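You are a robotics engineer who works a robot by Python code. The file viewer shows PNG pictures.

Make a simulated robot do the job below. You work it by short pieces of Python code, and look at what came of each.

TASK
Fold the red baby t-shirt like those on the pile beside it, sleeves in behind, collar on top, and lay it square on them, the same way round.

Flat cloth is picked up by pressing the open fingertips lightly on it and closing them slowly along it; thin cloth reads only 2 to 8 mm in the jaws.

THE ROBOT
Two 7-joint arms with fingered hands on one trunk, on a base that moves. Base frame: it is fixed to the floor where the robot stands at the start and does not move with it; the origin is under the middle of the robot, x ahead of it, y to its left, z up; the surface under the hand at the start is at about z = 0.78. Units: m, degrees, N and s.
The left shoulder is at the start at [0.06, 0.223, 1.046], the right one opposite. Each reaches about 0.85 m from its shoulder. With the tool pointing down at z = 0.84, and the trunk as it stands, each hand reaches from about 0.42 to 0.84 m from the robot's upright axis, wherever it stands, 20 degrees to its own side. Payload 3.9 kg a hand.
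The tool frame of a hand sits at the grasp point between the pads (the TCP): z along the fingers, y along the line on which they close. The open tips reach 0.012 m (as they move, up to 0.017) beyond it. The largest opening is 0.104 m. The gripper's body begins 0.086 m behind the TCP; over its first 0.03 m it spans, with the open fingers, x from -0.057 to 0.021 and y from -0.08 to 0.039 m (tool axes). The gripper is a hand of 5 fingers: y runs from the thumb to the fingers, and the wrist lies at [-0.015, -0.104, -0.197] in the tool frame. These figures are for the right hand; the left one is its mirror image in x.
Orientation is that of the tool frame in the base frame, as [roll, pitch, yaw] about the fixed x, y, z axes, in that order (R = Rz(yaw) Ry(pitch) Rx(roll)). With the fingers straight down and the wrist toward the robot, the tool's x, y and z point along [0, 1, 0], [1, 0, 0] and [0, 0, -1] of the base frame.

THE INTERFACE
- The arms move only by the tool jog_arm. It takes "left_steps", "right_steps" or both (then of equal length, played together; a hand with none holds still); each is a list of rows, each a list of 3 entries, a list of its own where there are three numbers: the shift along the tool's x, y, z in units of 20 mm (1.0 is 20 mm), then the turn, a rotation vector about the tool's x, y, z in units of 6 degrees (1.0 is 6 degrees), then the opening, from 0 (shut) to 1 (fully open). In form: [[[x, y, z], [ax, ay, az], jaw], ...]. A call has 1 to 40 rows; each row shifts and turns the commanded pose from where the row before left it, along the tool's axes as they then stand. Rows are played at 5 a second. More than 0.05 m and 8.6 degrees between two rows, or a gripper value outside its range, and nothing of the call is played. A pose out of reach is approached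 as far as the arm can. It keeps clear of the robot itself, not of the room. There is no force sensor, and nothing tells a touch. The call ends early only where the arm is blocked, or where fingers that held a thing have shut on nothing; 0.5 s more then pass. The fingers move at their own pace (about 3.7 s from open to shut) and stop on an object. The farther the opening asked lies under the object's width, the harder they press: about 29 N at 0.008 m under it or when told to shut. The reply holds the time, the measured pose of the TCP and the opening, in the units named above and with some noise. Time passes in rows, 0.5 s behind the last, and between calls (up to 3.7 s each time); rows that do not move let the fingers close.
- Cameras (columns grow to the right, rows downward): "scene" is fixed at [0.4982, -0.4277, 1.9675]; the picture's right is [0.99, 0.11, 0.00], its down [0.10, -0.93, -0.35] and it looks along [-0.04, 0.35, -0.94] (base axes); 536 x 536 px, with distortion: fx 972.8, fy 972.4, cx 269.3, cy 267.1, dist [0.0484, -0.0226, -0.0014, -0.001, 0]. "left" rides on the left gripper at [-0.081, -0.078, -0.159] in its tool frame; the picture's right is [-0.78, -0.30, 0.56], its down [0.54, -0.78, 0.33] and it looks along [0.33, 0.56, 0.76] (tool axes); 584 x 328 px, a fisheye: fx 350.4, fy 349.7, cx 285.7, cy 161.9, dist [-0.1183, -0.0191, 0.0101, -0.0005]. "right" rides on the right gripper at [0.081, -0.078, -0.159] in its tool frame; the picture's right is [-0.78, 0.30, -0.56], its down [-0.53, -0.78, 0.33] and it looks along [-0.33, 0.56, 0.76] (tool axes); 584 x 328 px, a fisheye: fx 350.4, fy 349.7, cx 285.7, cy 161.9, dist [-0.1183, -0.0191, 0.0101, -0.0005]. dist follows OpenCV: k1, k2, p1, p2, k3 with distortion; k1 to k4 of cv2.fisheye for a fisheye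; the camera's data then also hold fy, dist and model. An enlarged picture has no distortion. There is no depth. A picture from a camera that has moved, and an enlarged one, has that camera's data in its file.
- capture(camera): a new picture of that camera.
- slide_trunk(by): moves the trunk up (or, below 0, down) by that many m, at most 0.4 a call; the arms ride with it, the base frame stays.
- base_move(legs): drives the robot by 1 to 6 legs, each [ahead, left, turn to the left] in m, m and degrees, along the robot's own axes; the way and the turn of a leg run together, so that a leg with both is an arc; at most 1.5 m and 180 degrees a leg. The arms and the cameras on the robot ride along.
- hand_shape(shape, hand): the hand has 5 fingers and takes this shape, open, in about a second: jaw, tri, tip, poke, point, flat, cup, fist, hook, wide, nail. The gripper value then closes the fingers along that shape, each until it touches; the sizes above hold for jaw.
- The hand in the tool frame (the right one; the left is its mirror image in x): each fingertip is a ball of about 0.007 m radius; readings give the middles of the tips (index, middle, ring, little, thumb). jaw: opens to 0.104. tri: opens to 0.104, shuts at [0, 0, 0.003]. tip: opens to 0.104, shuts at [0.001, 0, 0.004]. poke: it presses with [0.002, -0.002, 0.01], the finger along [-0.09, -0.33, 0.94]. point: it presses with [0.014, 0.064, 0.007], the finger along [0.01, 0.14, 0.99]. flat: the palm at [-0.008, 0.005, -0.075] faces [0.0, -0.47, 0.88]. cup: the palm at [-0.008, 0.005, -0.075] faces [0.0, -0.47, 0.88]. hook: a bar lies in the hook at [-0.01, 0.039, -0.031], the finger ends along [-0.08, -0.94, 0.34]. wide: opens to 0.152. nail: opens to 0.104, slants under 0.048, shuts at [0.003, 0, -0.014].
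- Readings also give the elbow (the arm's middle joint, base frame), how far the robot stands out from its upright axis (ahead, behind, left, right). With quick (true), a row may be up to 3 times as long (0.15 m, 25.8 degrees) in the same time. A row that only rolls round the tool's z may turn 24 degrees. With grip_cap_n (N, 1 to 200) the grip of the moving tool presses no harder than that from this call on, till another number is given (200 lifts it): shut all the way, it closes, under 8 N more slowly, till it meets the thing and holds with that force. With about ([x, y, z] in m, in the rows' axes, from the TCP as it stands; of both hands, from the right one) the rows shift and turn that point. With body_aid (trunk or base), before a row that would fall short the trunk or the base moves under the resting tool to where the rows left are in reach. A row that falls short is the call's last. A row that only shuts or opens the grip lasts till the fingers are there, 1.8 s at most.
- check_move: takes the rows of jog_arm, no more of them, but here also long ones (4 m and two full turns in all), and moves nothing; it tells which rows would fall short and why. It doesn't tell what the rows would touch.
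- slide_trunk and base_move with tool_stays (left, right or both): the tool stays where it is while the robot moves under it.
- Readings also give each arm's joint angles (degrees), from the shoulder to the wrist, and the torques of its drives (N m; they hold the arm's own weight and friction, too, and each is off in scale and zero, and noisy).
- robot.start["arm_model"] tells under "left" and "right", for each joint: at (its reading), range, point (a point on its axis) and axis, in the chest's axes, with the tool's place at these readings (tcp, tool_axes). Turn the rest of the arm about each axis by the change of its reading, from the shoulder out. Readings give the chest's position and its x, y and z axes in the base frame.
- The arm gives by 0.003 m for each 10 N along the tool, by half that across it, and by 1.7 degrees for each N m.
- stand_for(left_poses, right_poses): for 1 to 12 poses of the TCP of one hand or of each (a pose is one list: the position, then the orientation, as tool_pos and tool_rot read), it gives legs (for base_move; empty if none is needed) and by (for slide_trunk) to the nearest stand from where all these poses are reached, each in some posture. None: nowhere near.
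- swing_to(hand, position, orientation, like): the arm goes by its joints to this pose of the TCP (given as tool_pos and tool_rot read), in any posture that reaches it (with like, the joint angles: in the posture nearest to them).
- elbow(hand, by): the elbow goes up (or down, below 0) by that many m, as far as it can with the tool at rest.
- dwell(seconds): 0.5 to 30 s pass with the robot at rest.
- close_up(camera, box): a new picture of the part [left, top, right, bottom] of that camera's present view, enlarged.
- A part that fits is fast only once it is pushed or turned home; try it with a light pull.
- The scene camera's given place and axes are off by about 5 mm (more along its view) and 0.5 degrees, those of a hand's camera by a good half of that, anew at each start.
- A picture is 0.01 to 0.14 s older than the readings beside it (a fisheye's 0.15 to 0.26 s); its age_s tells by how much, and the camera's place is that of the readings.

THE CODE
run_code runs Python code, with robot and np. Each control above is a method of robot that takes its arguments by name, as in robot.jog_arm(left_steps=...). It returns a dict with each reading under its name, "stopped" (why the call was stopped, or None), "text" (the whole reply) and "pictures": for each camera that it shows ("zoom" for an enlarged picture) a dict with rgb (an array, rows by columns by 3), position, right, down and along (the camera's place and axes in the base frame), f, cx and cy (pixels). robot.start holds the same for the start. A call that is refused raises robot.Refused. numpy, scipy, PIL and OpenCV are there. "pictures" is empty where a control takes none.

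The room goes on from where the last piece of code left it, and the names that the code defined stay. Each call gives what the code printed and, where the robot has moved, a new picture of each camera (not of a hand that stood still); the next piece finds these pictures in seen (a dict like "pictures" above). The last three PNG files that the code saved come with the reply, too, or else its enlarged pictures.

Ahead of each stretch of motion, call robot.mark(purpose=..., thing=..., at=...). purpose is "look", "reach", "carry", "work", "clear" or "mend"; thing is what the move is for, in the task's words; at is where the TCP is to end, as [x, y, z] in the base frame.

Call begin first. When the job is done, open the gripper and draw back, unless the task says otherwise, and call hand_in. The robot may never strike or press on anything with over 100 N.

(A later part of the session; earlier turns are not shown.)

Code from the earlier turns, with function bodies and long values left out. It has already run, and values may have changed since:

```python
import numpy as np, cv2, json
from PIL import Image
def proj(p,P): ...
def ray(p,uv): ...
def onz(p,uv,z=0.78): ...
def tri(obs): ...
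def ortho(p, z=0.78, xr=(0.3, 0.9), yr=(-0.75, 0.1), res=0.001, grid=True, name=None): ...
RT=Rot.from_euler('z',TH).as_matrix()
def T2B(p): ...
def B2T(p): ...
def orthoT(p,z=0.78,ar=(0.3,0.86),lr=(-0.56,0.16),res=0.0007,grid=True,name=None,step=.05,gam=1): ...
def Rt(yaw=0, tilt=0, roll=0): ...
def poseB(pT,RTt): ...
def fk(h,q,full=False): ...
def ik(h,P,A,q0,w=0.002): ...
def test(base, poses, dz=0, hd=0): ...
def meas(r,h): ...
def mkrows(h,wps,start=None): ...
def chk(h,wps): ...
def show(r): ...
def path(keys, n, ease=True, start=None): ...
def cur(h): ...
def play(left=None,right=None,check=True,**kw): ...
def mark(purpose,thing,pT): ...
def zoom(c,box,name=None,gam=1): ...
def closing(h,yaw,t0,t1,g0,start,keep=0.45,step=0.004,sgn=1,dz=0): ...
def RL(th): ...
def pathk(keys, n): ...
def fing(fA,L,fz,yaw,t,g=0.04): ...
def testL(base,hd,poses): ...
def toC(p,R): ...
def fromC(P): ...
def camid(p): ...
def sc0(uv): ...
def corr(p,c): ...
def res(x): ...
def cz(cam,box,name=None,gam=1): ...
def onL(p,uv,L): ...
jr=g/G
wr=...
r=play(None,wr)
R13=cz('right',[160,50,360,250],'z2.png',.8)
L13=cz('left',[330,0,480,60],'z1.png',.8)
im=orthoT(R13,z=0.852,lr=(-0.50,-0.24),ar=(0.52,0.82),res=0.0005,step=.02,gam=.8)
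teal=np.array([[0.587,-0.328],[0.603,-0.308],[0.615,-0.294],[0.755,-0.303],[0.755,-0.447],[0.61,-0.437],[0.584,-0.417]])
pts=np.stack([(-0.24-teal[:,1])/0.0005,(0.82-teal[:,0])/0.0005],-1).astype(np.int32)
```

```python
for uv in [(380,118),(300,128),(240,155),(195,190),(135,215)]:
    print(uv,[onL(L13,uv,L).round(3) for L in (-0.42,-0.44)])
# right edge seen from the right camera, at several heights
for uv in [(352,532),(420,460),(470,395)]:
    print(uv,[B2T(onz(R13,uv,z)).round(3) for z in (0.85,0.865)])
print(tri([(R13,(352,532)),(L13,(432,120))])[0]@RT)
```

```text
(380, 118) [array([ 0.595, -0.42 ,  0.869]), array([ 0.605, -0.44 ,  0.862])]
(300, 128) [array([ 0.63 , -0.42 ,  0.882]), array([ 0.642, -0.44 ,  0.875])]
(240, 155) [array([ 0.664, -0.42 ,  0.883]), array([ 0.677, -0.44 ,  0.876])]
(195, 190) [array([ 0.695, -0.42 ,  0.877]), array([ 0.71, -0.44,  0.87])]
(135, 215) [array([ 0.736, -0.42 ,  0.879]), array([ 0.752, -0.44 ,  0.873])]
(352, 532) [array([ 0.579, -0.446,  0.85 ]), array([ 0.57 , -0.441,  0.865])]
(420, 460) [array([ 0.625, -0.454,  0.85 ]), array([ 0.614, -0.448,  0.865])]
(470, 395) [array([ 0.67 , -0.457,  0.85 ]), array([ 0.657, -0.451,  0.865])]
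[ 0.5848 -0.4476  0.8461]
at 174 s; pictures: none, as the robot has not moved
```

```python
mark('work','pat the folded red t-shirt flat',[0.68,-0.395,0.82])
r=robot.hand_shape(shape='flat',hand='right');show(r)
tips=np.array(r['right_fingertips']);palm=np.array([-0.008,0.005,-0.075])
for t in (28,33):
    R=Rt(-2,t);print(t,((tips-palm)@R.T).round(3),'wrist',(R@(np.array([-0.015,-0.104,-0.197])-palm)).round(3),'cam',(R@(np.array([0.081,-0.078,-0.159])-palm)).round(3),'tcp',(R@-palm).round(3))
```

```text
left T [0.4999 0.0404 0.9299] dcmd [-0.1  0.4 -0.1] drot [-0.1  0.1 -0.2] gap 0.0406 q [68.9, 61.6, -48.3, 126.1, 67.7, -50.8, 20.2] elb [0.21 0.4  0.97]
   tips [[-0.0061, 0.0271, 0.0044], [0.0109, 0.027, 0.0039], [0.0284, 0.0274, -0.0002], [0.0428, 0.0304, -0.012], [-0.0003, -0.0286, 0.0029]] tq [10.38, 4.12, 8.38, 1.17, -0.35, 0.77, -0.13]
right T [ 0.5002 -0.39    0.99  ] dcmd [ 0.2 -0.  -0. ] drot [0.3 0.2 0.1] gap 0.0 q [104.3, 67.9, -67.6, 112.0, 83.5, -81.4, 29.4] elb [ 0.2  -0.62  1.06]
   tips [[0.0105, 0.0932, -0.0211], [-0.0107, 0.1003, -0.0147], [-0.0312, 0.0955, -0.021], [-0.0526, 0.0725, -0.0307], [0.0471, 0.0521, -0.0441]] tq [10.95, -0.67, 6.74, -1.07, -0.53, 0.77, 0.03]
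t 174.7 stopped None base [-0.0103, -0.101, -6.7] chest [0.0108, -0.1028, 1.0516]
28 [[ 0.104  0.015 -0.006]
 [ 0.112 -0.007 -0.009]
 [ 0.104 -0.027 -0.005]
 [ 0.079 -0.047 -0.007]
 [ 0.058  0.053 -0.005]] wrist [-0.154 -0.002  0.057] cam [-0.11   0.093  0.035] tcp [ 0.031  0.007 -0.069]
33 [[ 0.104  0.015  0.003]
 [ 0.113 -0.007  0.001]
 [ 0.104 -0.027  0.004]
 [ 0.079 -0.047 -0.   ]
 [ 0.058  0.053 -0.   ]] wrist [-0.158 -0.001  0.043] cam [-0.112  0.093  0.025] tcp [ 0.037  0.007 -0.066]
at 175 s; pictures: scene, right
```

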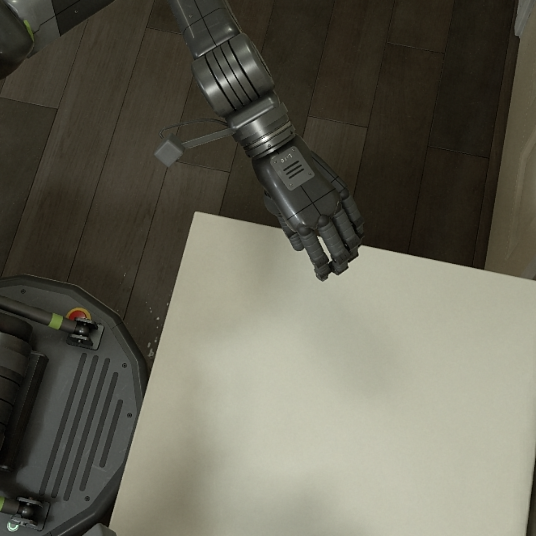

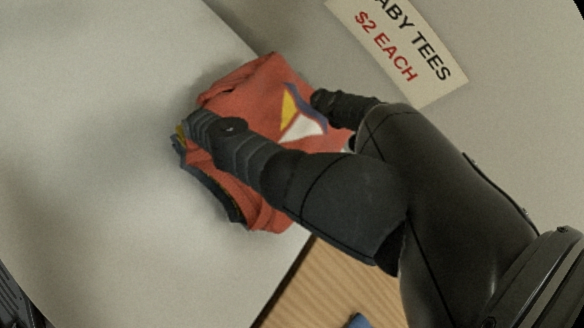

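```python
def palmpose(p,t,yaw=-2):
    R=Rt(yaw,t);return (np.array(p)-R@palm,R,1.0)
wr=path([cur('right'),palmpose([0.60,-0.395,0.96],22,3),palmpose([0.635,-0.396,0.895],35)],13)
mark('work','pat the folded red t-shirt flat',wr[-1][0])
r=play(None,wr)
if r: L14=cz('left',[330,0,520,40],'z1.png',.7)
```

```text
left T [0.4999 0.0406 0.93  ] dcmd [-0.1  0.6  0. ] drot [-0.1  0.1 -0.2] gap 0.0406 q [68.9, 61.7, -48.2, 126.1, 67.7, -50.8, 20.3] elb [0.21 0.4  0.97]
   tips [[-0.0061, 0.0271, 0.0044], [0.0109, 0.027, 0.0039], [0.0284, 0.0274, -0.0002], [0.0428, 0.0304, -0.012], [-0.0003, -0.0286, 0.0029]] tq [10.54, 4.3, 8.33, 1.23, -0.35, 0.8, -0.12]
right T [ 0.6737 -0.389   0.8303] dcmd [-0.5  0.4 -0.4] drot [ 0.3  0.1 -0.1] gap 0.0 q [72.2, 56.4, -73.0, 100.6, 5.8, -45.6, 77.4] elb [ 0.24 -0.59  0.96]
   tips [[0.0108, 0.0938, -0.0197], [-0.011, 0.1059, -0.0201], [-0.0329, 0.098, -0.0243], [-0.0558, 0.0753, -0.0364], [0.0409, 0.0558, -0.0473]] tq [14.21, 3.91, 7.86, 1.59, -0.81, 0.16, -0.02]
t 177.9 stopped None base [-0.0103, -0.101, -6.7] chest [0.0112, -0.1027, 1.0517]
at 178 s; pictures: scene, right, z1.png
```

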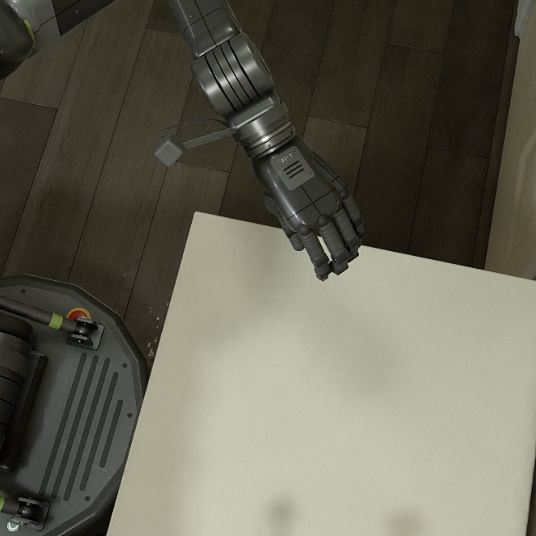

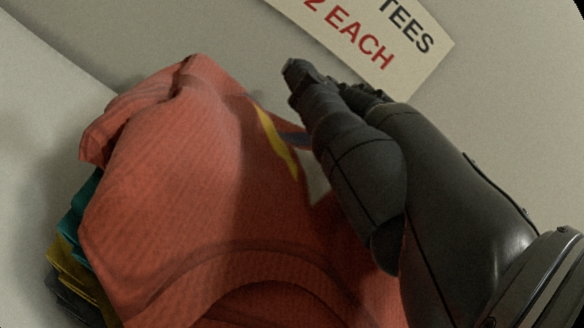

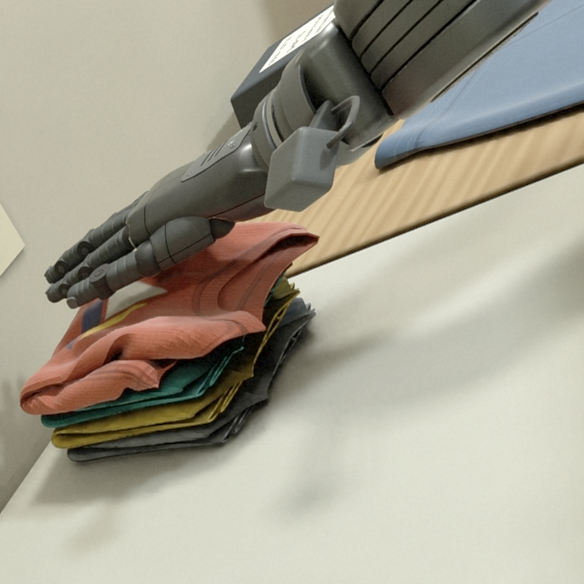

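```python
wr=path([cur('right'),palmpose([0.635,-0.396,0.854],35.5)],8)
wr+=[wr[-1]]*2
mark('work','pat the folded red t-shirt flat',wr[-1][0])
r=play(None,wr)
if r: L14=cz('left',[330,0,500,60],'z1.png',.7)
```

```text
left T [0.4996 0.0411 0.9297] dcmd [-0.4  1.1 -0.3] drot [-0.1  0.1 -0.1] gap 0.0406 q [68.7, 61.6, -48.4, 126.0, 67.6, -50.6, 20.1] elb [0.21 0.4  0.97]
   tips [[-0.0061, 0.0271, 0.0044], [0.0109, 0.027, 0.0039], [0.0284, 0.0274, -0.0002], [0.0428, 0.0304, -0.012], [-0.0003, -0.0286, 0.0029]] tq [10.84, 3.19, 8.31, 0.87, -0.35, 0.76, -0.13]
right T [ 0.6741 -0.3885  0.7926] dcmd [-0.6  0.9  2.6] drot [0.1 0.1 0. ] gap 0.0 q [67.9, 54.6, -73.8, 97.3, -2.1, -43.2, 83.0] elb [ 0.24 -0.58  0.94]
   tips [[0.0108, 0.0938, -0.0197], [-0.011, 0.1059, -0.0201], [-0.0329, 0.098, -0.0243], [-0.0558, 0.0753, -0.0364], [0.0405, 0.0573, -0.0472]] tq [10.4, 4.96, 5.2, 0.89, -0.4, -0.27, -0.11]
t 180.0 stopped None base [-0.0104, -0.101, -6.7] chest [0.01, -0.102, 1.0526]
at 180 s; pictures: scene, right, z1.png
```

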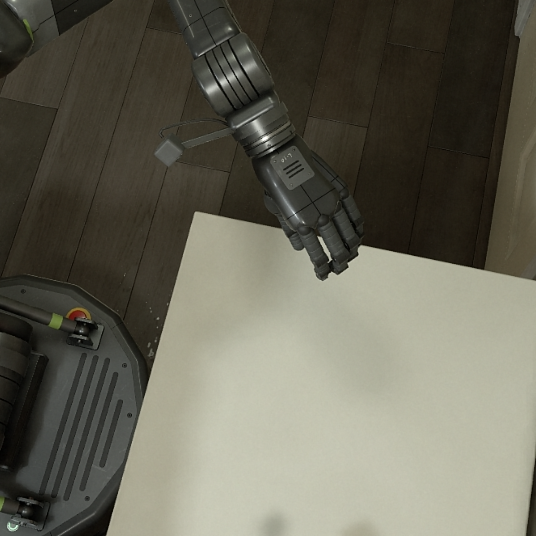

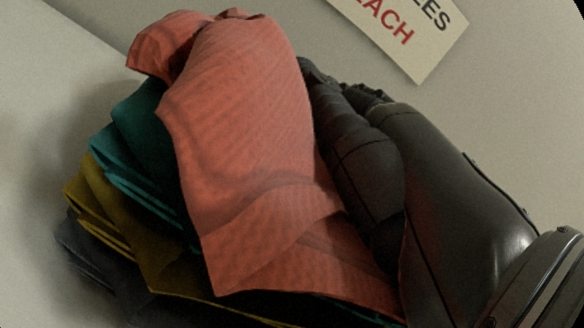

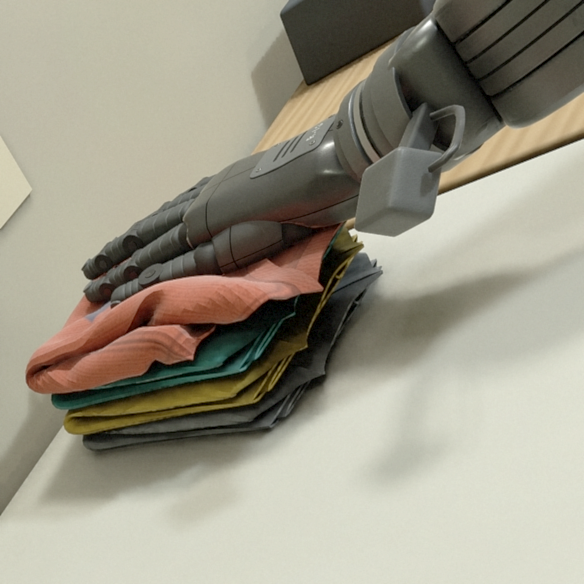

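```python
wr=path([cur('right'),palmpose([0.634,-0.396,0.905],35),palmpose([0.57,-0.41,0.99],20,3),([0.47,-0.43,0.99],Rt(8,0),1.0)],18)
mark('clear','folded red t-shirt on the pile',wr[-1][0])
r=play(None,wr)
if r:
    uv=proj(r['pictures']['right'],T2B([0.67,-0.37,0.85])) if r['pictures'] else None;print(uv)
    L15=cz('left',[330,0,480,60],'z1.png',.8)
```

```text
left T [0.5    0.0403 0.9298] dcmd [ 0.   0.3 -0.2] drot [-0.1  0.1 -0.2] gap 0.0406 q [68.9, 61.6, -48.3, 126.0, 67.7, -50.7, 20.1] elb [0.21 0.4  0.97]
   tips [[-0.0061, 0.0271, 0.0044], [0.0109, 0.027, 0.0039], [0.0284, 0.0274, -0.0002], [0.0428, 0.0304, -0.012], [-0.0003, -0.0286, 0.0029]] tq [10.53, 3.28, 8.3, 1.01, -0.36, 0.76, -0.14]
right T [ 0.4698 -0.4305  0.9897] dcmd [-0.2 -0.5 -0.3] drot [-0.1  0.2  0.2] gap 0.0 q [103.8, 75.6, -65.8, 116.7, 83.3, -83.5, 32.7] elb [ 0.16 -0.64  1.06]
   tips [[0.0125, 0.0975, -0.0254], [-0.011, 0.1059, -0.0201], [-0.0329, 0.098, -0.0243], [-0.0558, 0.0753, -0.0364], [0.0394, 0.0562, -0.0471]] tq [9.66, -0.77, 6.75, -1.29, -0.45, 0.57, 0.0]
t 184.3 stopped None base [-0.0103, -0.101, -6.7] chest [0.0104, -0.1029, 1.0517]
None
at 184 s; pictures: scene, right, z1.png
```

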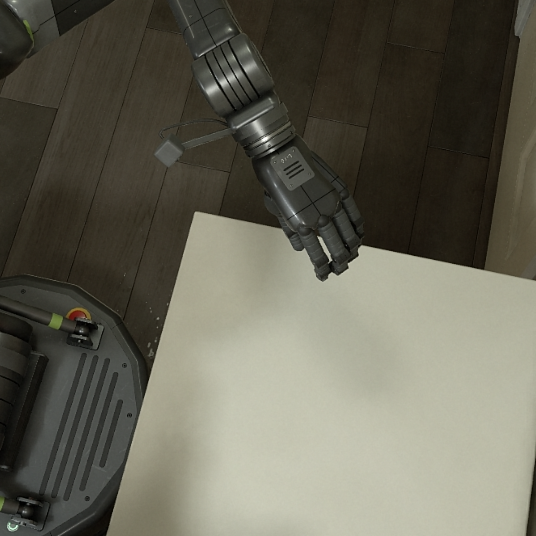

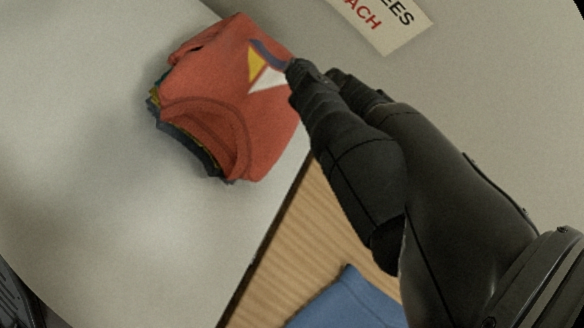

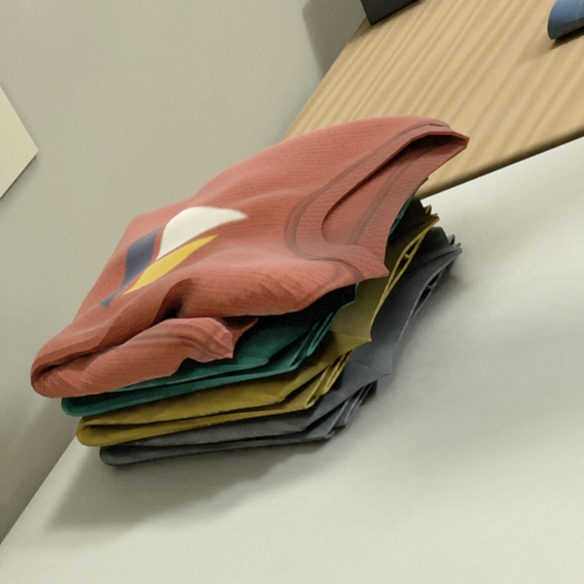

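```python
R15=cz('right',[130,0,330,200],'z2.png',.8)
im=orthoT(R15,z=0.857,lr=(-0.50,-0.24),ar=(0.52,0.82),res=0.0005,step=.02,gam=.8)
cv2.polylines(im,[pts],True,(0,255,0),1);Image.fromarray(im).save('z3.png')
for uv in [(380,118),(300,137),(240,166),(195,195),(135,218)]:
    print(uv,[onL(L15,uv,L).round(3) for L in (-0.43,)])
```

```text
(380, 118) [array([ 0.6  , -0.43 ,  0.865])]
(300, 137) [array([ 0.638, -0.43 ,  0.874])]
(240, 166) [array([ 0.673, -0.43 ,  0.874])]
(195, 195) [array([ 0.704, -0.43 ,  0.871])]
(135, 218) [array([ 0.745, -0.43 ,  0.874])]
at 184 s; pictures: z2.png, z3.png
```

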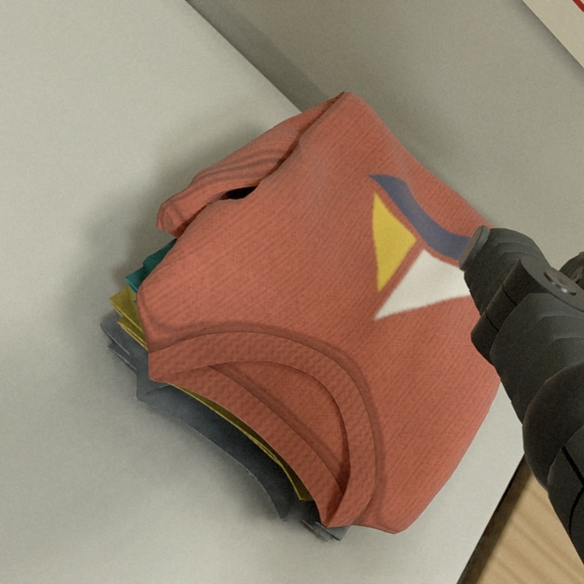

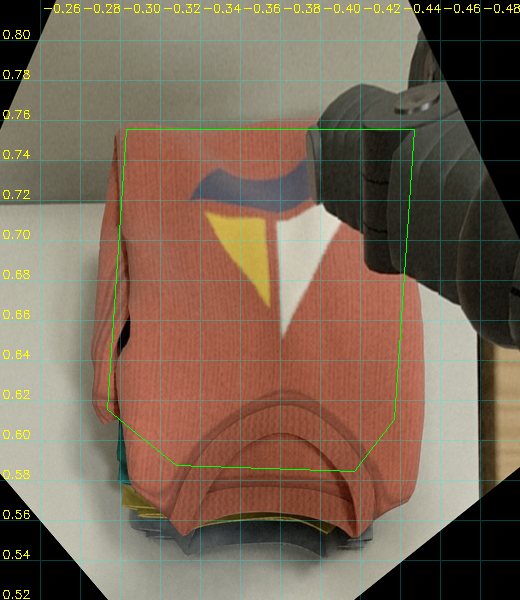

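Request:
hand_in()

```text
Handed in.
```

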